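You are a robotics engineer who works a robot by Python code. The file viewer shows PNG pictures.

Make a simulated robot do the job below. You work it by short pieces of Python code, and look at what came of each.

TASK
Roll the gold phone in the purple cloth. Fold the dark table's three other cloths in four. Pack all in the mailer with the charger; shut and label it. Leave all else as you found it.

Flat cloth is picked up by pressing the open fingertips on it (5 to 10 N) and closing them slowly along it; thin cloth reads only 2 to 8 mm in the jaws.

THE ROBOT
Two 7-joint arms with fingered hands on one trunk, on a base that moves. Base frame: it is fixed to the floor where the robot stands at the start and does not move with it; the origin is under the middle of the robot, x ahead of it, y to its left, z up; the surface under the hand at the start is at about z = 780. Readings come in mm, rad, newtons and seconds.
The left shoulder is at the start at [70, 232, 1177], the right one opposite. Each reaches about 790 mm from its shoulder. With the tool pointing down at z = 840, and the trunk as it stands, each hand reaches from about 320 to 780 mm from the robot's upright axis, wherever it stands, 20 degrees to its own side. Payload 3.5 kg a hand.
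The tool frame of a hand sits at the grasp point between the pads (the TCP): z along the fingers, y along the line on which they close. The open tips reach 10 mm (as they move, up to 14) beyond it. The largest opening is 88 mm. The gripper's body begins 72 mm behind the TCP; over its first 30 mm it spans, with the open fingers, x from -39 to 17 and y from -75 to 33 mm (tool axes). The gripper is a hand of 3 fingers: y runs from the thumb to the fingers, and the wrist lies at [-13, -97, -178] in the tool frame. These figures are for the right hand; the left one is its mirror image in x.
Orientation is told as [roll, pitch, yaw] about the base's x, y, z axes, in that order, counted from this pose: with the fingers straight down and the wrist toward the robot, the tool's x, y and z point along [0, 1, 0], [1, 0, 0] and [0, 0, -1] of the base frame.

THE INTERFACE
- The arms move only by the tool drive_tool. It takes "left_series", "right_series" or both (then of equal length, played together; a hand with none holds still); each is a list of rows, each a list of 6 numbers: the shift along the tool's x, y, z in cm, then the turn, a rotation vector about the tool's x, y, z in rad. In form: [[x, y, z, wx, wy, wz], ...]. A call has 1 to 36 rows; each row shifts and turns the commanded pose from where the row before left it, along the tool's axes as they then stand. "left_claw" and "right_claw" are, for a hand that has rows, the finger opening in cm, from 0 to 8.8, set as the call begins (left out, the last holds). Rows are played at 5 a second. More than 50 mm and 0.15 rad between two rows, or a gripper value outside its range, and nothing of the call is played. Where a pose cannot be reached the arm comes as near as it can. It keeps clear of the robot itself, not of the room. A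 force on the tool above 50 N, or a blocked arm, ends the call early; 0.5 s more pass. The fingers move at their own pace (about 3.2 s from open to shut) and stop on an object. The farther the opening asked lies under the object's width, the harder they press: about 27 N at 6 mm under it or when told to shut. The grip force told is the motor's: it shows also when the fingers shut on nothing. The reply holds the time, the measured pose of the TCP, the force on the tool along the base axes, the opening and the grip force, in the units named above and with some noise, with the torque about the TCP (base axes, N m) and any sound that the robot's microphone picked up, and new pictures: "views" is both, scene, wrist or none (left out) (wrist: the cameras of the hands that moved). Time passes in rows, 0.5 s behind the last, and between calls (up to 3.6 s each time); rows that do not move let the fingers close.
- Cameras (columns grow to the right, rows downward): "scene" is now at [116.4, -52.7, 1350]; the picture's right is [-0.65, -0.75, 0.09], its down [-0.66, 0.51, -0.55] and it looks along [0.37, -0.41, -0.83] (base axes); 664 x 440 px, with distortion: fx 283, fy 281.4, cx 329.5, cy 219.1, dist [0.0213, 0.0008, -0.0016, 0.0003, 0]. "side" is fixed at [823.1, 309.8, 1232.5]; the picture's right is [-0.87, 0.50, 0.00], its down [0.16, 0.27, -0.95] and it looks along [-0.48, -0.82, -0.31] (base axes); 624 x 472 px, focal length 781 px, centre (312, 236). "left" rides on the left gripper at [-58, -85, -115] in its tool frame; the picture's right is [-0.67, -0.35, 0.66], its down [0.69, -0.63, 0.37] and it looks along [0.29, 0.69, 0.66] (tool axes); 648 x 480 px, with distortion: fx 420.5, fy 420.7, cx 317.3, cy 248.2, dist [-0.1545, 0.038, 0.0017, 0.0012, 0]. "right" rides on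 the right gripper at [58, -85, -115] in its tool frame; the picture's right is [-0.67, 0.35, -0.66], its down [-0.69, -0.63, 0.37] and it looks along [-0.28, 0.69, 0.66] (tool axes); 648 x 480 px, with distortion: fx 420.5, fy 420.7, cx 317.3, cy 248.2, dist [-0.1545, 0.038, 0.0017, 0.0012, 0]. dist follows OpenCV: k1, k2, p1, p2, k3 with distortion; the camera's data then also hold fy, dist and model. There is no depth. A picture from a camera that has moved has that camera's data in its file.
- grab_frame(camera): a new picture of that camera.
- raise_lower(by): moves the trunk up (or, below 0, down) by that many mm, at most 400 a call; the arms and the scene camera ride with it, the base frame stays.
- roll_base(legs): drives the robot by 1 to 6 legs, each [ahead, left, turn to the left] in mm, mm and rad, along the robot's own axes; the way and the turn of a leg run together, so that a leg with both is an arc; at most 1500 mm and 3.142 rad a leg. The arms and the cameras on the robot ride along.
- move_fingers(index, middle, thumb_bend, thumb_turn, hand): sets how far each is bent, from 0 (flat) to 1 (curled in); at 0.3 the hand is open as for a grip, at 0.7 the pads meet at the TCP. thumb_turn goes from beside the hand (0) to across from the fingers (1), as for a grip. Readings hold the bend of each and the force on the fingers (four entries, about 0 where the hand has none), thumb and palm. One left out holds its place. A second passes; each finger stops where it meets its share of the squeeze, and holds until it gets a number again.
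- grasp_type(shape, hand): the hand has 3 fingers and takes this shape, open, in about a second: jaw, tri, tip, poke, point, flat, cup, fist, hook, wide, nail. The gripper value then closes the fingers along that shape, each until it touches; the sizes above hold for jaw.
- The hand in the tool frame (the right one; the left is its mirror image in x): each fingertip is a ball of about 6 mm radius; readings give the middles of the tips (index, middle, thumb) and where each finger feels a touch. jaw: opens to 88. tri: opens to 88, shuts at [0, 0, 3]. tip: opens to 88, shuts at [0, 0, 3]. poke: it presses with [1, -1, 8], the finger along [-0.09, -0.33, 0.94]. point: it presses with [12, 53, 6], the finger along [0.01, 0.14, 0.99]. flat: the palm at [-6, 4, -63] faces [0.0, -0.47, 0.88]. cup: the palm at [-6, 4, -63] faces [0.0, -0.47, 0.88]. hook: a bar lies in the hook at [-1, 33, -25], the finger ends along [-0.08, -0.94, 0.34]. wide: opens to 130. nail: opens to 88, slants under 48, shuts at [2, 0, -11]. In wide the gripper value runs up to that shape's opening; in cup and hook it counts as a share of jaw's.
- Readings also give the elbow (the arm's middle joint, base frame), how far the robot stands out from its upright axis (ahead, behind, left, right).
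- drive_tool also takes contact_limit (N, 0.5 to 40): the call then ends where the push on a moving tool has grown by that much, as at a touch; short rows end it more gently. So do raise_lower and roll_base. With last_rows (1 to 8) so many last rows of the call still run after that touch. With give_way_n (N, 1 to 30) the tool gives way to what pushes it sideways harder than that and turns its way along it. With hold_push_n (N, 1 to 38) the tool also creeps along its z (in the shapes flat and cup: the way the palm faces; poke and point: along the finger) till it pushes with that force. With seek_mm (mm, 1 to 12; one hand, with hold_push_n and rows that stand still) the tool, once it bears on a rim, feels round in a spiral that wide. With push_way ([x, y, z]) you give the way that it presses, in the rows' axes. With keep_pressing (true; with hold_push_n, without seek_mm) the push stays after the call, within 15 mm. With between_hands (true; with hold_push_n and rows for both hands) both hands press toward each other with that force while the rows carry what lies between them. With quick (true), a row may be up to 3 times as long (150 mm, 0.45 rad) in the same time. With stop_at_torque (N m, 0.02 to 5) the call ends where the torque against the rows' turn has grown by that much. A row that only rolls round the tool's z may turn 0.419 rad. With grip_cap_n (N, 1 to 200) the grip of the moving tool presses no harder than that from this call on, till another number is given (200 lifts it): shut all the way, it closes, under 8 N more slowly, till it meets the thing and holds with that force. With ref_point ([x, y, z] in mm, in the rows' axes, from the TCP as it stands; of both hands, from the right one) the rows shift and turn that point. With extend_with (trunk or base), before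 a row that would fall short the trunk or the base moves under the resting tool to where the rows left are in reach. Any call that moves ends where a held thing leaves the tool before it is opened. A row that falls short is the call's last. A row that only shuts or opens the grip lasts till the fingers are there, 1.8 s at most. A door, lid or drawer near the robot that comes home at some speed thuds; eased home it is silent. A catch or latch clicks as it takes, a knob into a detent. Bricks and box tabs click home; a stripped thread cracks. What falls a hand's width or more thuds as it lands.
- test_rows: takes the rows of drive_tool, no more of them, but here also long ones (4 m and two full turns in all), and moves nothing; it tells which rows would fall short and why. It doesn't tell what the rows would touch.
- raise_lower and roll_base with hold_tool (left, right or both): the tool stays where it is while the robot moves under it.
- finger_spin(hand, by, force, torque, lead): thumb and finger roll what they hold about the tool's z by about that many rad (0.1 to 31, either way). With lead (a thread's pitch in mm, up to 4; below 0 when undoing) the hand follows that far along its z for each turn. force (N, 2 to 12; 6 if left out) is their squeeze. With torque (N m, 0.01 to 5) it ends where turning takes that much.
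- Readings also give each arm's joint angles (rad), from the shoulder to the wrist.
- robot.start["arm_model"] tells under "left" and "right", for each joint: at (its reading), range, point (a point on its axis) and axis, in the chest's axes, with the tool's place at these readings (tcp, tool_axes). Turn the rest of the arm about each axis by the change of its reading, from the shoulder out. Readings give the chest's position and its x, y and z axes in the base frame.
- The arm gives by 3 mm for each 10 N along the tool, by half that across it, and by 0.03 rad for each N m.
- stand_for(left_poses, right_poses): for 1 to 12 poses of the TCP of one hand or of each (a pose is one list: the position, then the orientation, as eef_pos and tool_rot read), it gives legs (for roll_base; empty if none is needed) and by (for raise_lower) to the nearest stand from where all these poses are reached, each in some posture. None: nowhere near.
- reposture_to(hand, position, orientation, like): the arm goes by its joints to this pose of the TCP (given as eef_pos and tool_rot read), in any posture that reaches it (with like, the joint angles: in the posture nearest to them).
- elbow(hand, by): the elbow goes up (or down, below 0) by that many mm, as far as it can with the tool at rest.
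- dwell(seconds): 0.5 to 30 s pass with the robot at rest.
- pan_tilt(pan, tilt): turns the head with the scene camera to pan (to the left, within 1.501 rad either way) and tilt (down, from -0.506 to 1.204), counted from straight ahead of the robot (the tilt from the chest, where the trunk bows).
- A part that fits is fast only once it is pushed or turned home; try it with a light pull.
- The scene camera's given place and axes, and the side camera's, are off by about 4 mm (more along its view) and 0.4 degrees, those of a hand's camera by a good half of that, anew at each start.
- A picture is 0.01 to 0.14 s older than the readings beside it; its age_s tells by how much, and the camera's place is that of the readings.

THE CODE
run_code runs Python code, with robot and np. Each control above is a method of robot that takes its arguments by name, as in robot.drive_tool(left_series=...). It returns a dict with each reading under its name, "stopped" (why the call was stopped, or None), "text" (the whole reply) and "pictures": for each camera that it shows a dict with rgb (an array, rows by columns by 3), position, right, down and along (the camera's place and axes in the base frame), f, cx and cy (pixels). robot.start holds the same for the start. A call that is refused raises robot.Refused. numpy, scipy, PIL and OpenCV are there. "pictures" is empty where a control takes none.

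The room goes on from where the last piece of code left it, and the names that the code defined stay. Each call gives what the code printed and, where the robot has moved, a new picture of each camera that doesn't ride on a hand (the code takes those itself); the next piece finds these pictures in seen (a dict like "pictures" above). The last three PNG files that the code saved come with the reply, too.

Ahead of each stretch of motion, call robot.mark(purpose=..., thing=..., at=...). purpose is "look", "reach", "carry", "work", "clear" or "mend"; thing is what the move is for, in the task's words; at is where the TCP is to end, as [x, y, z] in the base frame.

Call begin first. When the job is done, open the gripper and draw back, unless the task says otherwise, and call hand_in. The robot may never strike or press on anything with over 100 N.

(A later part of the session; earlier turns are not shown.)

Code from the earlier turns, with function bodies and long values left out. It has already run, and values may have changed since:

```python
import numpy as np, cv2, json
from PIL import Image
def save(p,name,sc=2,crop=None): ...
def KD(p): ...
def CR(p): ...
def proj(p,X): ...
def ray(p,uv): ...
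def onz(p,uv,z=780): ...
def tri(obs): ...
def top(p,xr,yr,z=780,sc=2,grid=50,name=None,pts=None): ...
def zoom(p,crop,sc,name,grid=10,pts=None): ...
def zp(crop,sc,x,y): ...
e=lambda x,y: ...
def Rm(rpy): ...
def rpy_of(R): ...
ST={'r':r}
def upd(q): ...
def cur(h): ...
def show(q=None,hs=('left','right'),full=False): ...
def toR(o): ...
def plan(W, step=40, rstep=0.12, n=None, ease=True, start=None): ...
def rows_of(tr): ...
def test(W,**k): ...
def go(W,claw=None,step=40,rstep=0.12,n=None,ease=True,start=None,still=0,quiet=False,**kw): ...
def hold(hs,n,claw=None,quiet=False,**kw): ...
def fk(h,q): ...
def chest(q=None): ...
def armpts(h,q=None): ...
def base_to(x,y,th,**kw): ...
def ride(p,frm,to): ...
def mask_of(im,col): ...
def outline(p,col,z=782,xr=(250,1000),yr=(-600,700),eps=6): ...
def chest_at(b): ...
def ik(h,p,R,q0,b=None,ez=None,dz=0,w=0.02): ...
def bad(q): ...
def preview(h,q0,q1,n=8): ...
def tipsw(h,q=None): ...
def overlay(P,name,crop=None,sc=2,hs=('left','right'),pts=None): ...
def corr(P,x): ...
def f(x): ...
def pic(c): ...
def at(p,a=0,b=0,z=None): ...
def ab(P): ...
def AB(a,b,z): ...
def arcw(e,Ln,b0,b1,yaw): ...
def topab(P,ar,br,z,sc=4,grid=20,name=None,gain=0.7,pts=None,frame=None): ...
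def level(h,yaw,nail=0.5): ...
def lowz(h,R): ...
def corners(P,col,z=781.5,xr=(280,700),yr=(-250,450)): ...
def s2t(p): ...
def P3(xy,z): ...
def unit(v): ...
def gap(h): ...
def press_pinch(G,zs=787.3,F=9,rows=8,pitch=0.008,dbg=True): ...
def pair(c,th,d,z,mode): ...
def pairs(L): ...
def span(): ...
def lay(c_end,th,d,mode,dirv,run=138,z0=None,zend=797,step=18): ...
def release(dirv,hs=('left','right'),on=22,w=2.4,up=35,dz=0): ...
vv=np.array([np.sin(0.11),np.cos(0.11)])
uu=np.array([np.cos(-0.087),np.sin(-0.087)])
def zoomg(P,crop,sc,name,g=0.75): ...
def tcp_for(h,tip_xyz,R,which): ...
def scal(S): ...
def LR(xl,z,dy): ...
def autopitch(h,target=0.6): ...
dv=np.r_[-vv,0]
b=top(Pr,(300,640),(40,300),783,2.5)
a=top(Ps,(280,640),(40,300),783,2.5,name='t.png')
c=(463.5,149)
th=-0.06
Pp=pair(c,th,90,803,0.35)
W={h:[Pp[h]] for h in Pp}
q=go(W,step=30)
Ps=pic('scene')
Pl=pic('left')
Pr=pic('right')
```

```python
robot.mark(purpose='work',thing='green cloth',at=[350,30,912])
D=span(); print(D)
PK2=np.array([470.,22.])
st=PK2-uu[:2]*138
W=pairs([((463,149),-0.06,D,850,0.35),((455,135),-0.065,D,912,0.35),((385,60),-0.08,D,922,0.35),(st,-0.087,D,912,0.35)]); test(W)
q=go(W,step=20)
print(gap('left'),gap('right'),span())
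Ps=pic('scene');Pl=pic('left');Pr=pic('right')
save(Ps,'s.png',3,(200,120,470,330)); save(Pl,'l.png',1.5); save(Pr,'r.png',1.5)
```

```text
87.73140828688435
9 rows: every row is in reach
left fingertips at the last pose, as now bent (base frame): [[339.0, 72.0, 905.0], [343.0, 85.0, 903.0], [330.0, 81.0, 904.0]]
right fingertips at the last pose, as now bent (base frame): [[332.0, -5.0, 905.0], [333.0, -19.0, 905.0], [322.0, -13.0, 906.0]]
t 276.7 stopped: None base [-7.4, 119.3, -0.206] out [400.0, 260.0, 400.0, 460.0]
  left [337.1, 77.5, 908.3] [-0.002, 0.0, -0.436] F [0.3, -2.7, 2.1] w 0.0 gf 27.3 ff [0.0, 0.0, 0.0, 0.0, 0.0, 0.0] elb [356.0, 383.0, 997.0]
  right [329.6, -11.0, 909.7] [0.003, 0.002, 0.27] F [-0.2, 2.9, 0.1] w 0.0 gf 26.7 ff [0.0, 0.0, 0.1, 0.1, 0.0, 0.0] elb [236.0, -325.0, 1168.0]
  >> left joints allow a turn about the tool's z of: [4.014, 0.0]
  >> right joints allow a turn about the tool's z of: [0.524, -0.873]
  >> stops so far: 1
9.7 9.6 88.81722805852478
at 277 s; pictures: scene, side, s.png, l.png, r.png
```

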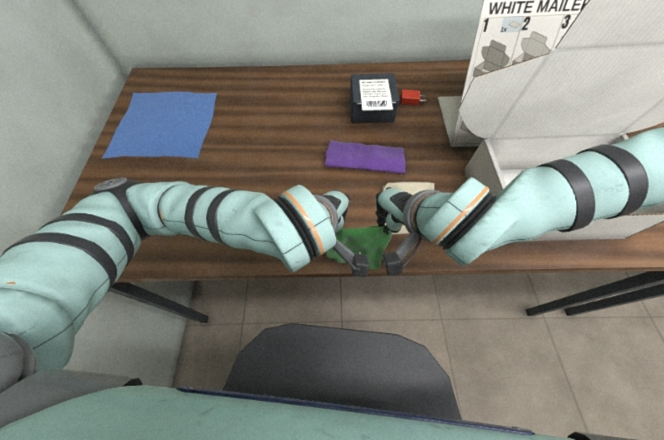

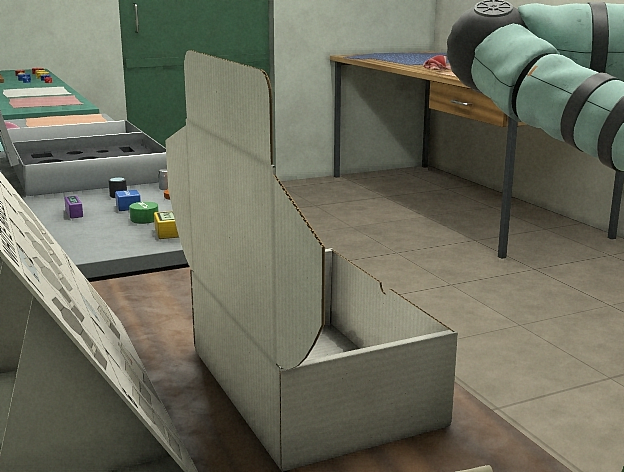

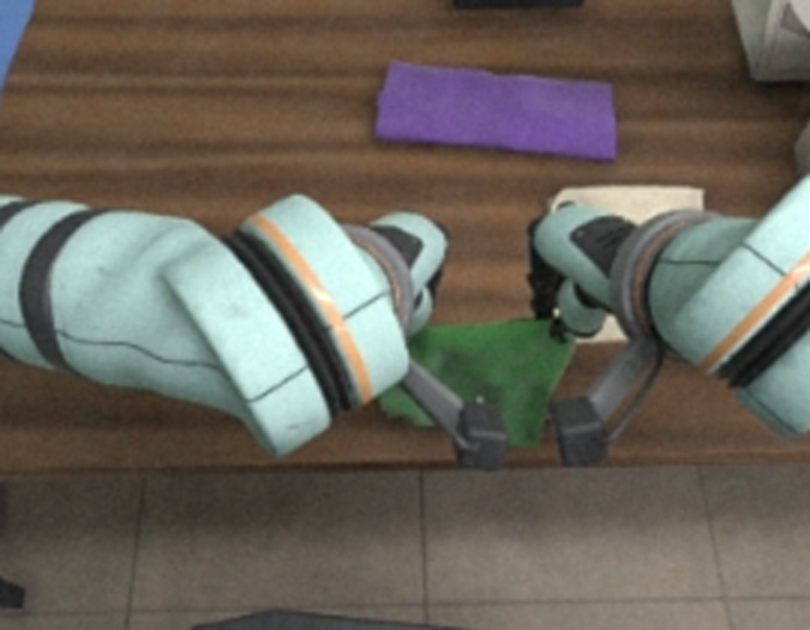

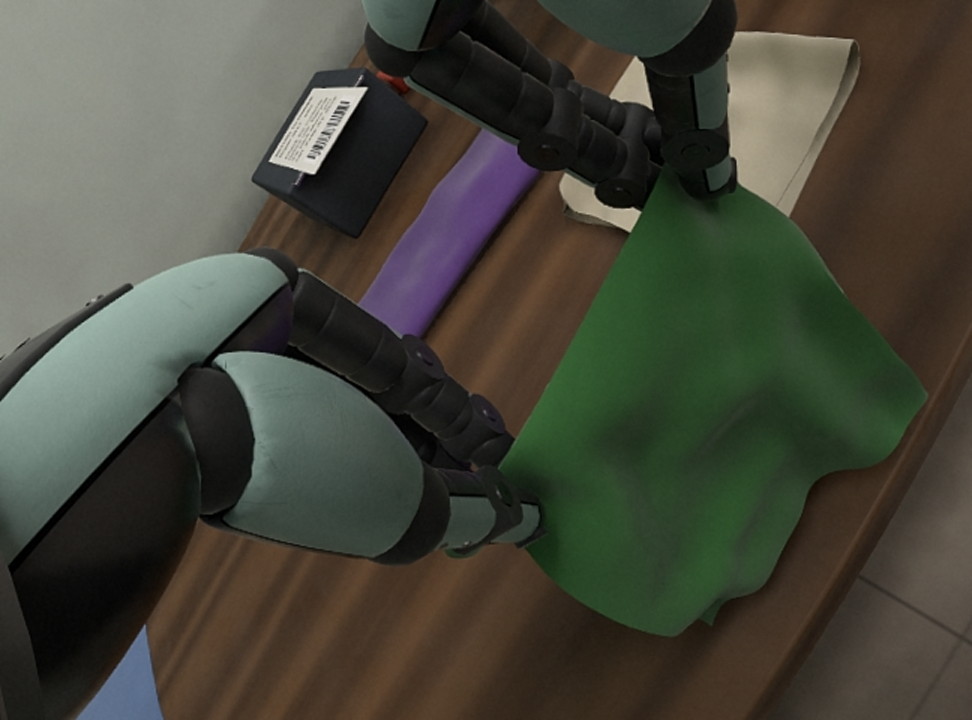

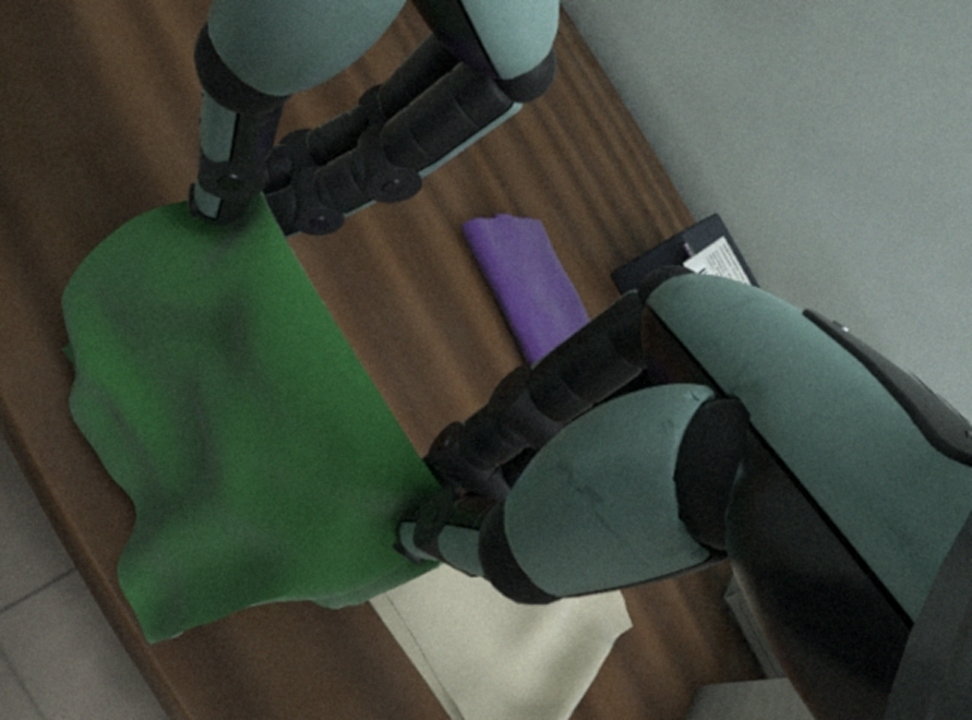

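```python
robot.mark(purpose='work',thing='green cloth',at=[470,22,799])
W=lay(PK2,-0.087,88,0.35,uu[:2],zend=799); test(W)
q=go(W,step=18)
if not bad(q):
    robot.mark(purpose='clear',thing='green cloth',at=[496,20,835])
    q=release(uu[:2],on=20,w=2.4,dz=1)
Ps=pic('scene');Pl=pic('left');Pr=pic('right')
save(Ps,'s.png',3,(200,120,470,330)); save(Pl,'l.png',1.5); save(Pr,'r.png',1.5)
```

```text
6 rows: every row is in reach
left fingertips at the last pose, as now bent (base frame): [[476.0, 60.0, 796.0], [480.0, 74.0, 794.0], [467.0, 70.0, 795.0]]
right fingertips at the last pose, as now bent (base frame): [[468.0, -17.0, 794.0], [469.0, -31.0, 794.0], [459.0, -24.0, 795.0]]
t 280.4 stopped: None base [-7.4, 119.3, -0.206] out [530.0, 260.0, 410.0, 420.0]
  left [473.1, 66.2, 799.1] [0.005, 0.005, -0.438] F [-1.1, -3.7, 0.6] w 0.0 gf 27.0 ff [0.1, 0.0, 0.0, 0.1, 0.0, 0.0] elb [345.0, 402.0, 985.0]
  right [465.3, -22.7, 798.6] [0.003, 0.005, 0.262] F [0.5, 3.8, 0.1] w 0.0 gf 27.1 ff [0.1, 0.1, 0.0, 0.0, 0.0, 0.0] elb [254.0, -291.0, 1101.0]
  >> left joints allow a turn about the tool's z of: [4.189, -0.524]
  >> right joints allow a turn about the tool's z of: [0.524, -0.524]
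  >> stops so far: 1
t 283.3 stopped: None base [-7.4, 119.3, -0.206] out [570.0, 260.0, 410.0, 410.0]
  left [499.5, 64.3, 834.7] [0.005, 0.005, -0.438] F [0.3, 1.7, 0.1] w 26.0 gf 0.0 ff [0.0, 0.1, 0.1, 0.0, 0.0, 0.0] elb [361.0, 398.0, 1009.0]
  right [491.3, -24.7, 833.8] [0.003, 0.003, 0.262] F [-1.2, -0.2, -0.1] w 25.2 gf 0.0 ff [0.1, 0.1, 0.0, 0.0, 0.0, 0.1] elb [263.0, -287.0, 1131.0]
  >> left joints allow a turn about the tool's z of: [2.793, -0.524]
  >> right joints allow a turn about the tool's z of: [0.524, -0.349]
  >> stops so far: 1
at 283 s; pictures: scene, side, s.png, l.png, r.png
```

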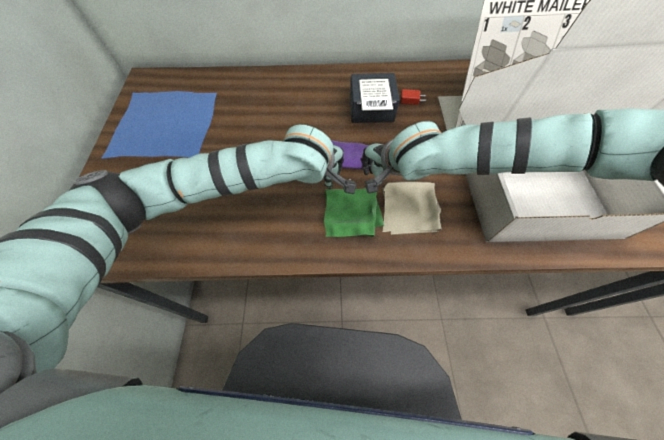

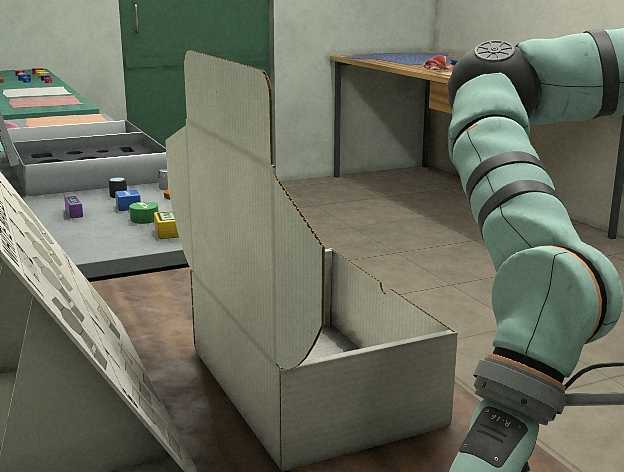

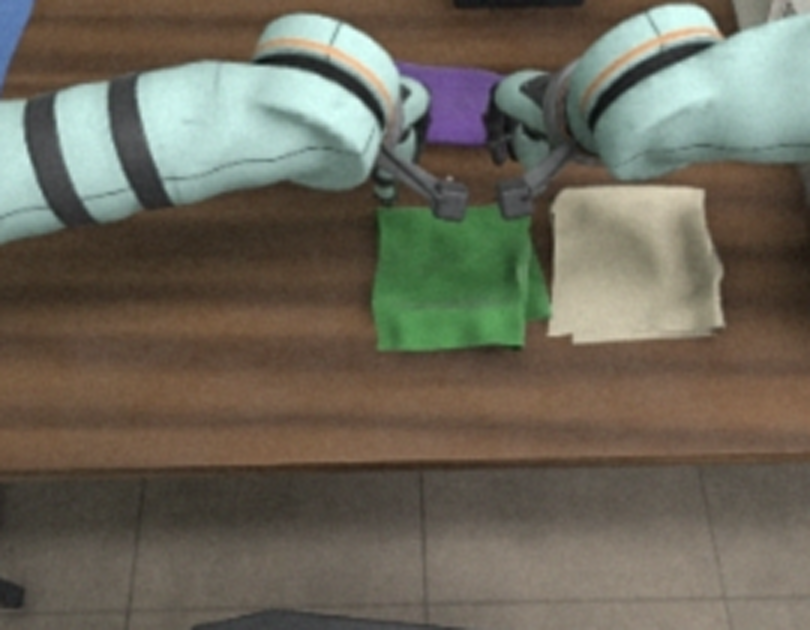

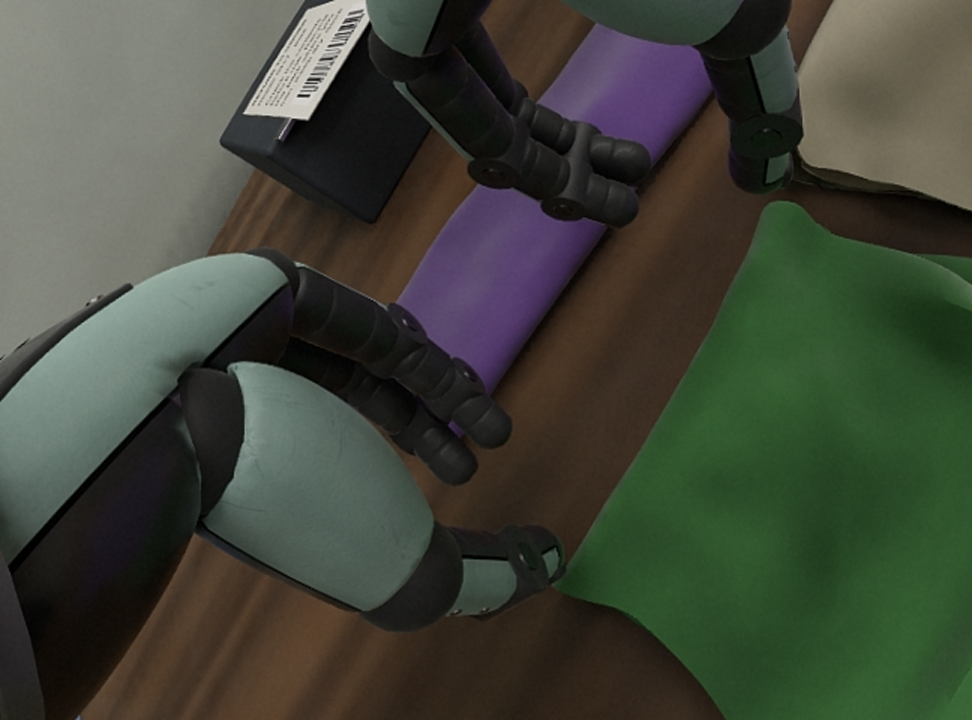

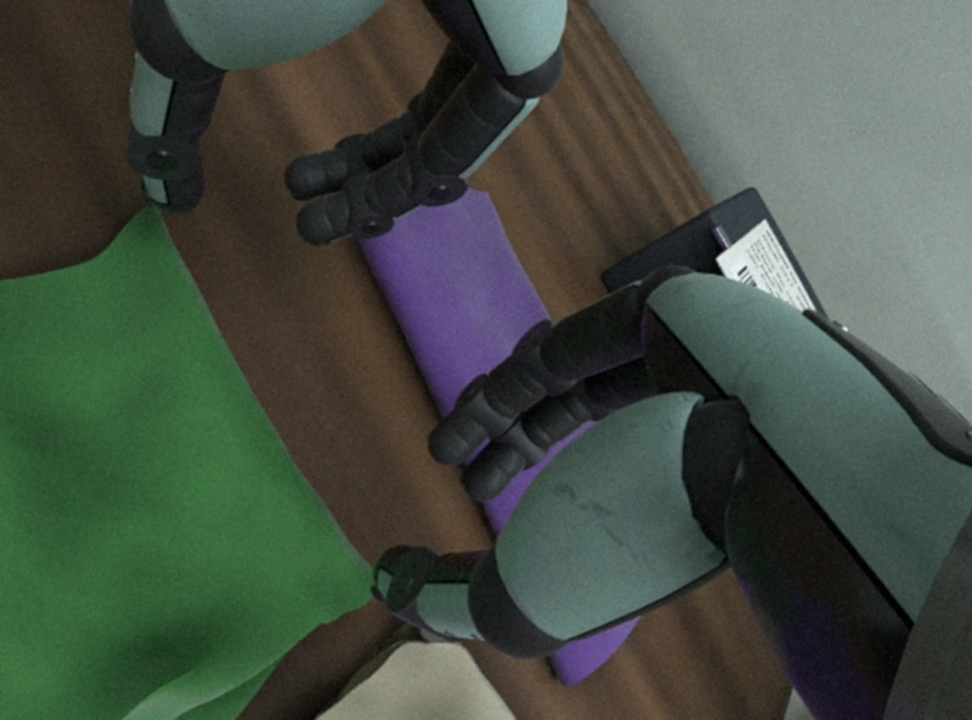

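```python
ims=[pic('scene')['rgb'].astype(float) for i in range(8)]
Pm=dict(Ps); Pm['rgb']=np.mean(ims,0).astype(np.uint8)
top(scal(Pm),(330,560),(-220,130),785,3.6,name='t.png')
zoomg(Pm,(310,170,455,245),9,'z.png')
a=top(Pl,(340,540),(-90,130),785,3); b=top(Pr,(340,540),(-90,130),785,3); Image.fromarray(np.hstack([a,b])).save('t2.png')
```

```text
at 283 s; pictures: t.png, z.png, t2.png
```

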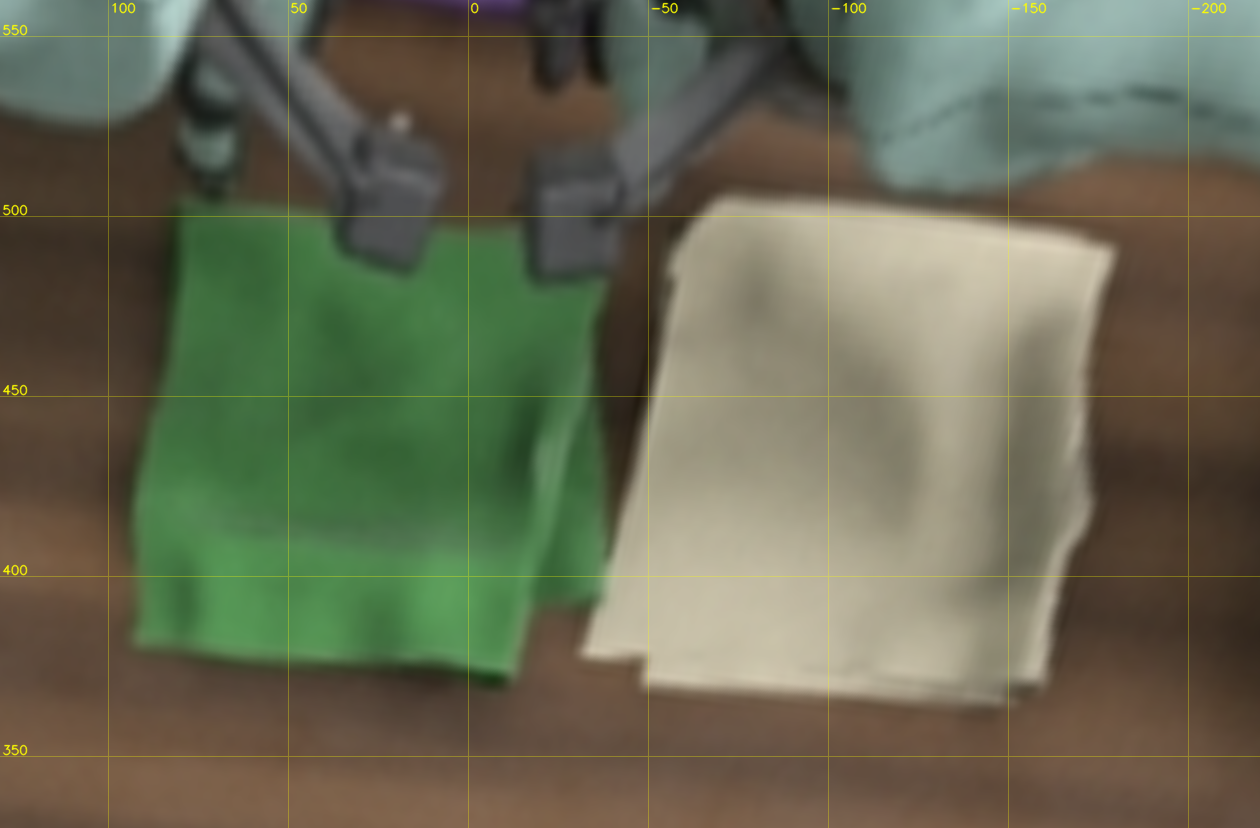

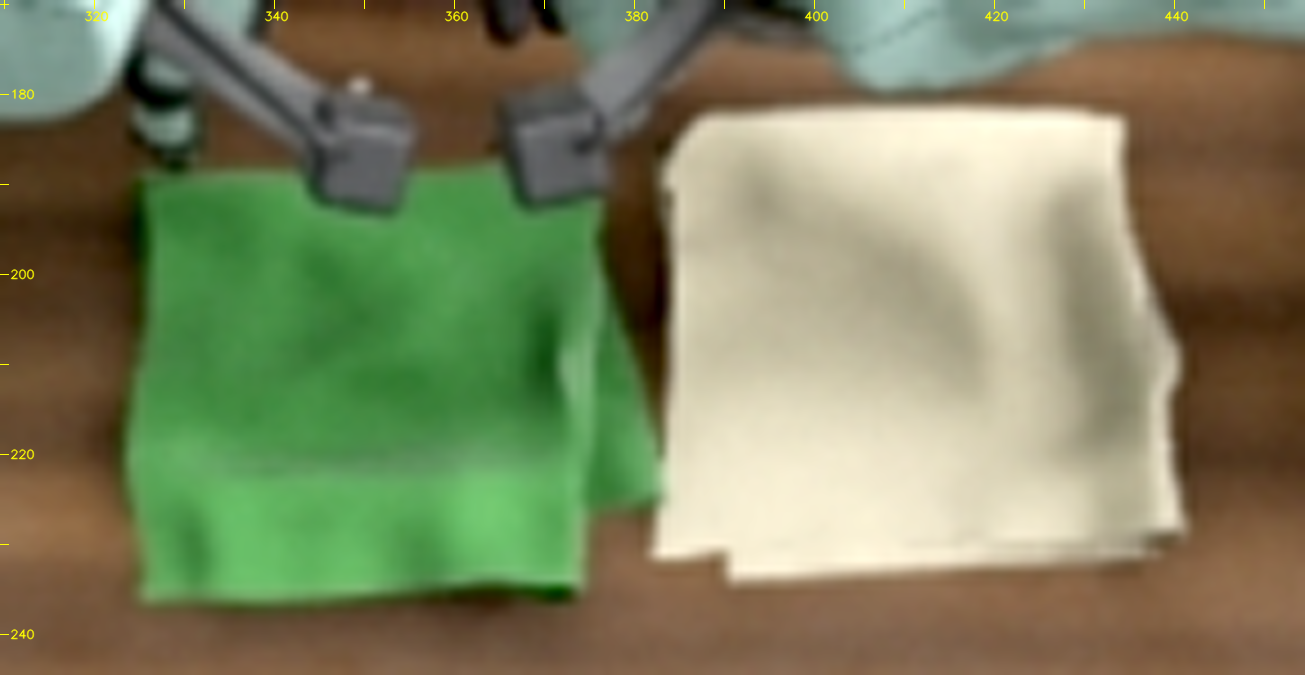

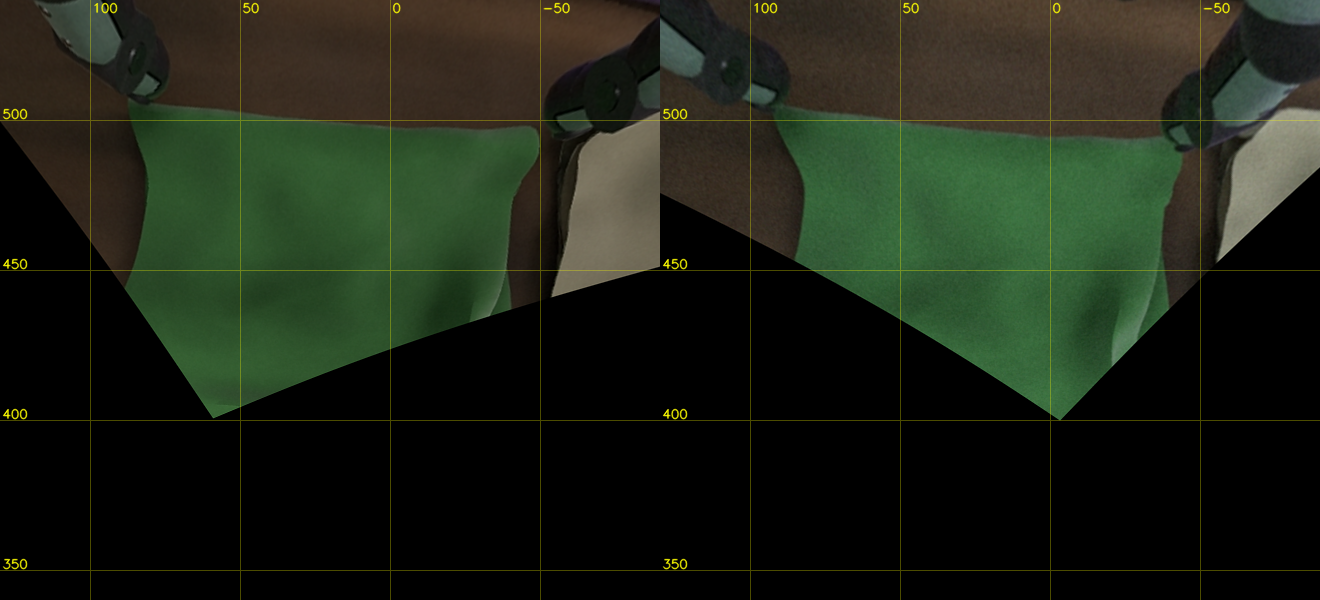

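```python
import linecache
ks=[k for k in linecache.cache if 'level(' in ''.join(linecache.cache[k][2] if len(linecache.cache[k])>2 else [])and not k.endswith('.py')]
print(ks, go.__code__.co_filename, level.__code__.co_filename)
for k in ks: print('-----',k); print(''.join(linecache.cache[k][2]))
top(scal(Pm),(560,980),(300,700),782,2.4,name='t.png')
```

```text
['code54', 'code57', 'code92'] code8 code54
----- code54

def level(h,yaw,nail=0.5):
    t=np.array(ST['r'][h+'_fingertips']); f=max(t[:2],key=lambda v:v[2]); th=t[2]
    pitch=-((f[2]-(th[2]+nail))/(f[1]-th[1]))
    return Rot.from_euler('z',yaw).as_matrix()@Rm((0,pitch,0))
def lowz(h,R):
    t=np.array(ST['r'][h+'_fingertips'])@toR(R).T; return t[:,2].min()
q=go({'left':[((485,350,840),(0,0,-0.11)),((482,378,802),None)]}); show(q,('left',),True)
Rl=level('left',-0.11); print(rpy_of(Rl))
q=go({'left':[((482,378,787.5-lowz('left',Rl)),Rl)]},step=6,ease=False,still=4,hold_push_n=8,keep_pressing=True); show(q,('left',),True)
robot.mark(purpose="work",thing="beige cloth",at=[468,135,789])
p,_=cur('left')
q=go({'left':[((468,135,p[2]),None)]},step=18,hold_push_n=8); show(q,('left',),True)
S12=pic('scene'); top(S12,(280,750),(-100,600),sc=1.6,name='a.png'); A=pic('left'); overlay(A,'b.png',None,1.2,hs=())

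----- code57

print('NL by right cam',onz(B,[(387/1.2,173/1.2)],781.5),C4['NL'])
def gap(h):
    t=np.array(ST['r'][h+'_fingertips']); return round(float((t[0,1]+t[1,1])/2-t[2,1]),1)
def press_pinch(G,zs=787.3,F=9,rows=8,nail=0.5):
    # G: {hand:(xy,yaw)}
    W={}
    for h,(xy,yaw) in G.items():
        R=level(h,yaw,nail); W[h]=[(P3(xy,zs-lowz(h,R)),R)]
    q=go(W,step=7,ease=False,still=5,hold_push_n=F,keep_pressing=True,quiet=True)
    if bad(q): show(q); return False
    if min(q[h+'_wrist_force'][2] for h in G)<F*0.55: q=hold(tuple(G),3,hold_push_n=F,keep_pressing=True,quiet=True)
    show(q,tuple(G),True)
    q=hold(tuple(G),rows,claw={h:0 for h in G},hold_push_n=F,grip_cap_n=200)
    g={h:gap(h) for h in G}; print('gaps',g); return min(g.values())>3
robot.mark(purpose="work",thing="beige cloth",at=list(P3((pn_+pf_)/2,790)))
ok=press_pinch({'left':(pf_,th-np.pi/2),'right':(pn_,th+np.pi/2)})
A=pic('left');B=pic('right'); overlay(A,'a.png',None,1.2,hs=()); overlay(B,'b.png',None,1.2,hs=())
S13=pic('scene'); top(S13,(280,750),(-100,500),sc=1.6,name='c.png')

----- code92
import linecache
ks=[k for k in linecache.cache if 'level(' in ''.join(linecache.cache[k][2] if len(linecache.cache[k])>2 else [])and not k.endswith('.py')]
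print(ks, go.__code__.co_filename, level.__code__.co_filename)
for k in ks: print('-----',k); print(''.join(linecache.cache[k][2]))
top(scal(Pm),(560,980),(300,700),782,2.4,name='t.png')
at 283 s; pictures: t.png
```

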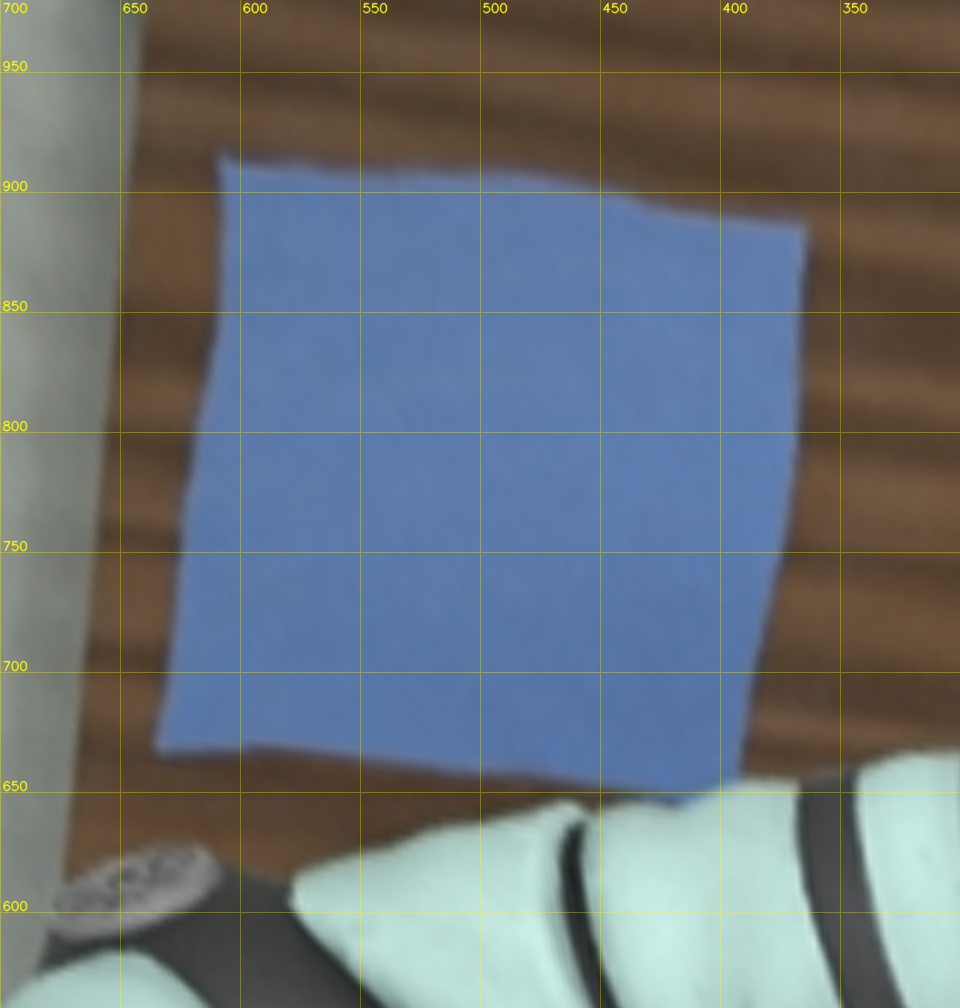

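```python
W={'left':[((520,110,872),(0,0,-0.5)),((660,385,850),(0,0,-0.85)),((700,438,803),(0,0,-0.885))],
   'right':[((480,-20,872),(0,0,0.35)),((410,50,900),(0,0,0.9)),((395,70,900),(0,0,1.0))]}
test(W)
```

```text
14 rows: left hand would fall short: row 14 (row 14: the arm is stretched; short by 10.0 mm and 0.0 rad; the last pose is in reach with the trunk moved by -100.0 mm; with extend_with the robot looks for a place from which the rows are in reach)
left fingertips at the last pose, as now bent (base frame): [[708.0, 421.0, 800.0], [719.0, 430.0, 800.0], [689.0, 453.0, 801.0]]
right fingertips at the last pose, as now bent (base frame): [[401.0, 88.0, 896.0], [413.0, 81.0, 896.0], [385.0, 55.0, 897.0]]
at 283 s; pictures: scene, side
```

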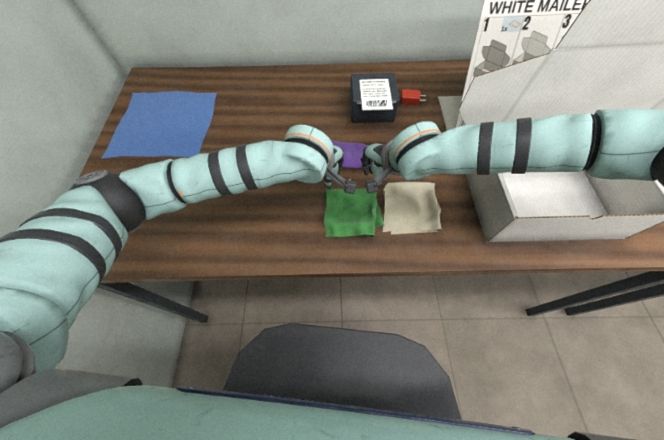

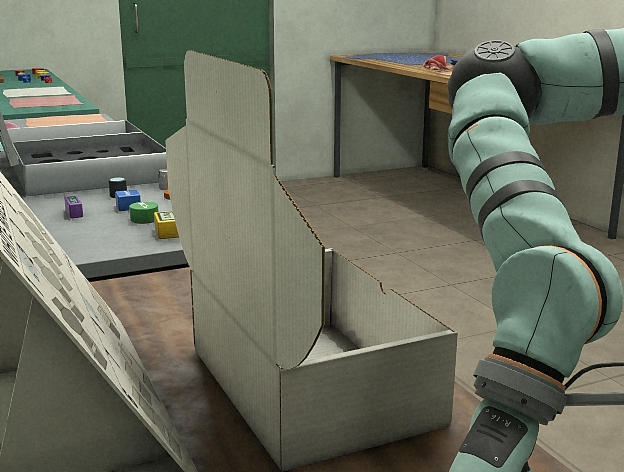

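```python
def level2(h,roll,yaw,d=0.5):
    t=np.array(ST['r'][h+'_fingertips']); best=None
    for p in np.linspace(-0.08,0.08,161):
        z=(t@Rm((roll,p,yaw)).T)[:,2]; e=abs(z[2]-min(z[:2])-d)
        if best is None or e<best[0]: best=(e,p)
    return Rm((roll,best[1],yaw))
W={'left':[((520,110,872),(0,0,-0.5)),((660,385,850),(0.2,0,-0.85)),((699,437,803),(0.22,0,-0.885))],
   'right':[((480,-20,872),(0,0,0.35)),((410,50,900),(0,0,0.9)),((395,70,900),(0,0,1.0))]}
q=test(W); print(ik('left',(699,437,786),(0.22,0,-0.885),ST['r']['left_joint angles']))
if 'every row' in q['text']:
    robot.mark(purpose='reach',thing='blue cloth',at=[699,437,790])
    q=go(W,claw={'left':8.8,'right':4.0}); show(q,('left',),True)
    Pl=pic('left'); overlay(Pl,'l.png',None,1.4,hs=()); top(Pl,(600,950),(330,680),782,2.4,name='t.png'); print(tipsw('left'))
```

```text
14 rows: every row is in reach
left fingertips at the last pose, as now bent (base frame): [[708.0, 420.0, 799.0], [718.0, 429.0, 802.0], [688.0, 452.0, 801.0]]
right fingertips at the last pose, as now bent (base frame): [[401.0, 88.0, 896.0], [413.0, 81.0, 897.0], [385.0, 55.0, 898.0]]
{'q': array([ 0.82,  0.79, -0.28,  0.73,  1.61, -1.08, -0.84]), 'err': 0.0, 'rerr': 0.0, 'elb': array([ 335.,  476., 1014.]), 'wr': array([617., 495., 962.]), 'mg': np.float64(0.69), 'j': 4}
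t 287.2 stopped: None base [-7.4, 119.3, -0.206] out [680.0, 260.0, 550.0, 390.0]
  left [699.5, 437.4, 803.4] [0.218, -0.003, -0.887] F [0.5, 0.7, 0.4] w 83.2 gf 0.0 ff [0.0, 0.1, 0.0, 0.1, 0.0, 0.1] elb [335.0, 505.0, 1050.0]
  right [395.8, 70.9, 899.8] [-0.004, 0.007, 0.991] F [0.0, -2.0, 1.0] w 39.6 gf 0.1 ff [0.0, 0.1, 0.1, 0.0, 0.1, 0.0] elb [275.0, -272.0, 1188.0]
  >> left joints allow a turn about the tool's z of: [0.175, -0.349]
  >> right joints allow a turn about the tool's z of: [1.571, -0.175]
  >> stops so far: 1
t 287.2 stopped: None base [-7.4, 119.3, -0.206] out [680.0, 260.0, 550.0, 390.0]
  left [699.5, 437.4, 803.4] [0.218, -0.003, -0.887] F [0.5, 0.7, 0.4] w 83.2 gf 0.0 ff [0.0, 0.1, 0.0, 0.1, 0.0, 0.1] elb [335.0, 505.0, 1050.0]
     tips [[-5.4, 50.7, 1.8], [9.1, 49.9, 3.9], [-0.2, -50.7, 0.8]] q [0.883, 0.981, -0.71, 0.831, 1.916, -0.915, -0.799]
  >> left joints allow a turn about the tool's z of: [0.175, -0.349]
  >> right joints allow a turn about the tool's z of: [1.571, -0.175]
  >> stops so far: 1
[[727.74951724 395.00702612 800.62681749]
 [738.56822156 404.86004872 801.7101377 ]
 [667.45522434 476.6854803  802.42358289]]
at 287 s; pictures: scene, side, l.png, t.png
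```

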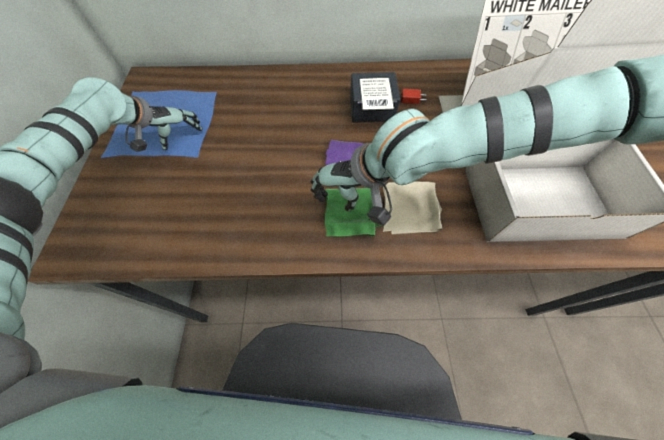

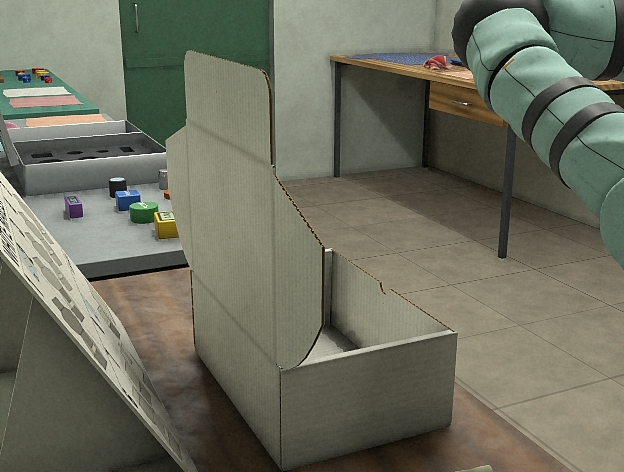

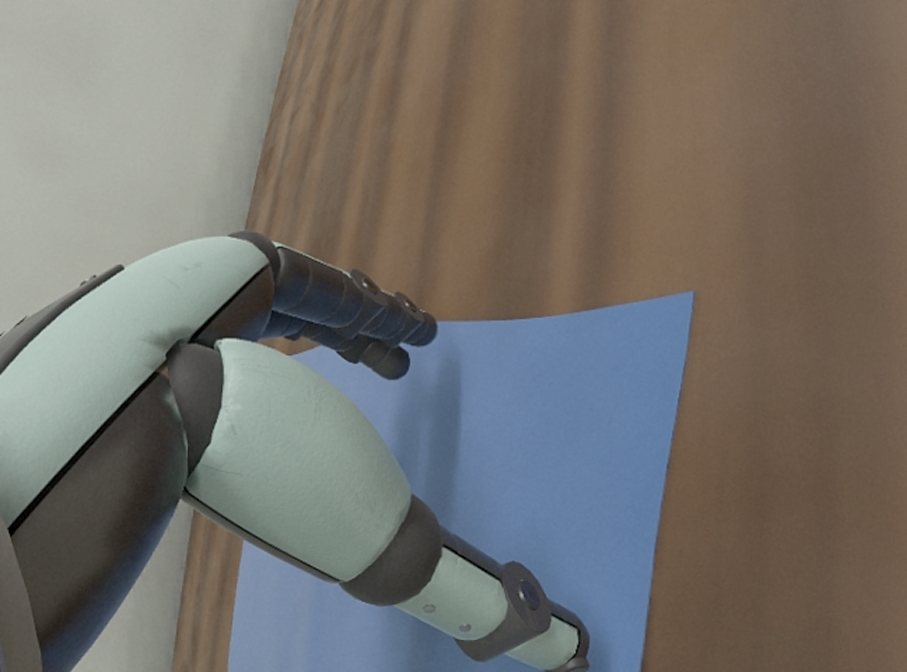

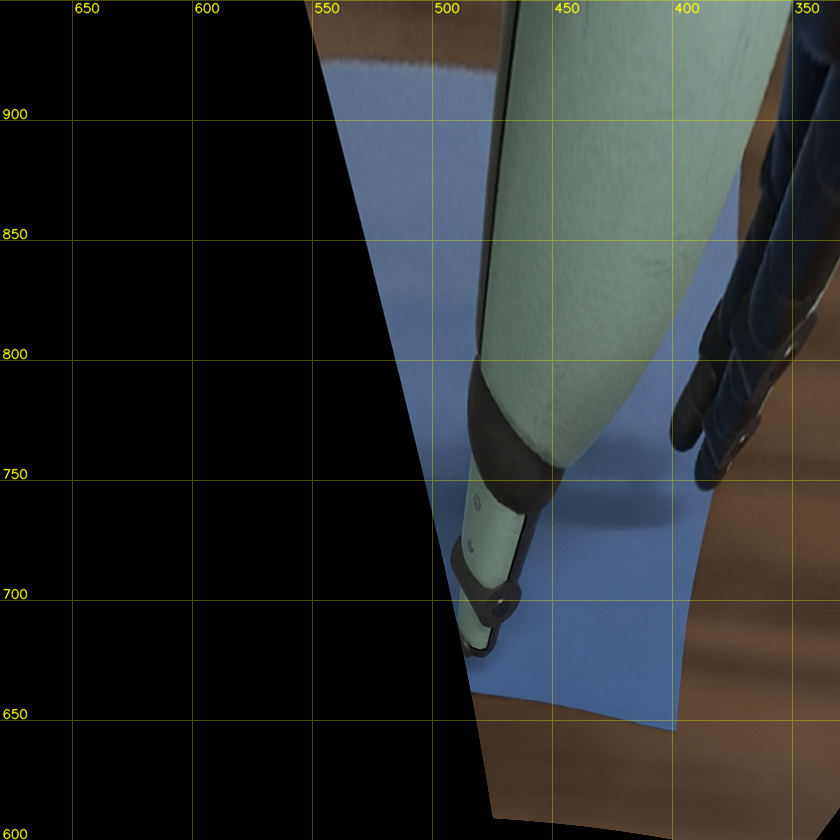

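```python
Rl=level2('left',0.22,-0.885); print(rpy_of(Rl))
z=787.5-lowz('left',Rl)
q=test({'left':[((705.5,444.5,z),Rl),((705.5,444.5,z-3),Rl),((398,181,z-3),Rl)]})
if 'every row' in q['text']:
    robot.mark(purpose='work',thing='blue cloth',at=[398,181,790])
    q=go({'left':[((705,444,797),Rl),((705.5,444.5,z),Rl)]},step=6,ease=False,still=4,hold_push_n=8,keep_pressing=True); show(q,('left',),True)
    if not bad(q) and q['left_wrist_force'][2]>4:
        p,_=cur('left')
        q=go({'left':[((398,181,p[2]),None)]},step=18,hold_push_n=8); show(q,('left',),True)
    Ps=pic('scene'); top(scal(Ps),(280,750),(-50,500),782,sc=1.8,name='a.png'); Pl=pic('left'); overlay(Pl,'b.png',None,1.2,hs=())
```

```text
[ 0.22  -0.016 -0.885]
18 rows: every row is in reach
left fingertips at the last pose, as now bent (base frame): [[426.0, 139.0, 783.0], [437.0, 148.0, 784.0], [367.0, 219.0, 784.0]]
t 289.3 stopped: None base [-7.4, 119.3, -0.206] out [690.0, 260.0, 560.0, 390.0]
  left [706.4, 444.5, 788.3] [0.223, -0.016, -0.888] F [-1.1, -0.1, 7.5] w 79.6 gf 0.0 ff [0.3, 0.2, 0.0, 0.0, 0.2, 0.0] elb [344.0, 486.0, 1042.0]
  >> left joints allow a turn about the tool's z of: [0.175, -0.349]
  >> stops so far: 1
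t 289.3 stopped: None base [-7.4, 119.3, -0.206] out [690.0, 260.0, 560.0, 390.0]
  left [706.4, 444.5, 788.3] [0.223, -0.016, -0.888] F [-1.1, -0.1, 7.5] w 79.6 gf 0.0 ff [0.3, 0.2, 0.0, 0.0, 0.2, 0.0] elb [344.0, 486.0, 1042.0]
     tips [[-5.4, 50.7, 1.8], [9.1, 49.7, 2.5], [0.9, -50.8, 0.8]] q [0.908, 0.904, -0.667, 0.665, 1.955, -0.927, -0.946]
  >> left joints allow a turn about the tool's z of: [0.175, -0.349]
  >> stops so far: 1
t 295.6 stopped: None base [-7.4, 119.3, -0.206] out [440.0, 260.0, 510.0, 390.0]
  left [399.3, 179.1, 789.5] [0.225, -0.031, -0.883] F [3.8, 2.6, 14.7] w 75.0 gf 0.0 ff [1.0, 0.1, 0.0, 0.0, 0.6, 0.1] elb [233.0, 517.0, 945.0]
  >> left joints allow a turn about the tool's z of: [2.269, -1.571]
  >> stops so far: 1
t 295.6 stopped: None base [-7.4, 119.3, -0.206] out [440.0, 260.0, 510.0, 390.0]
  left [399.3, 179.1, 789.5] [0.225, -0.031, -0.883] F [3.8, 2.6, 14.7] w 75.0 gf 0.0 ff [1.0, 0.1, 0.0, 0.0, 0.6, 0.1] elb [233.0, 517.0, 945.0]
     tips [[-5.6, 42.9, 4.2], [9.1, 49.7, 2.5], [-2.4, -46.4, 0.0]] q [0.403, 0.817, -0.827, 2.255, 0.644, -1.422, 0.874]
  >> left joints allow a turn about the tool's z of: [2.269, -1.571]
  >> stops so far: 1
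at 297 s; pictures: scene, side, a.png, b.png
```

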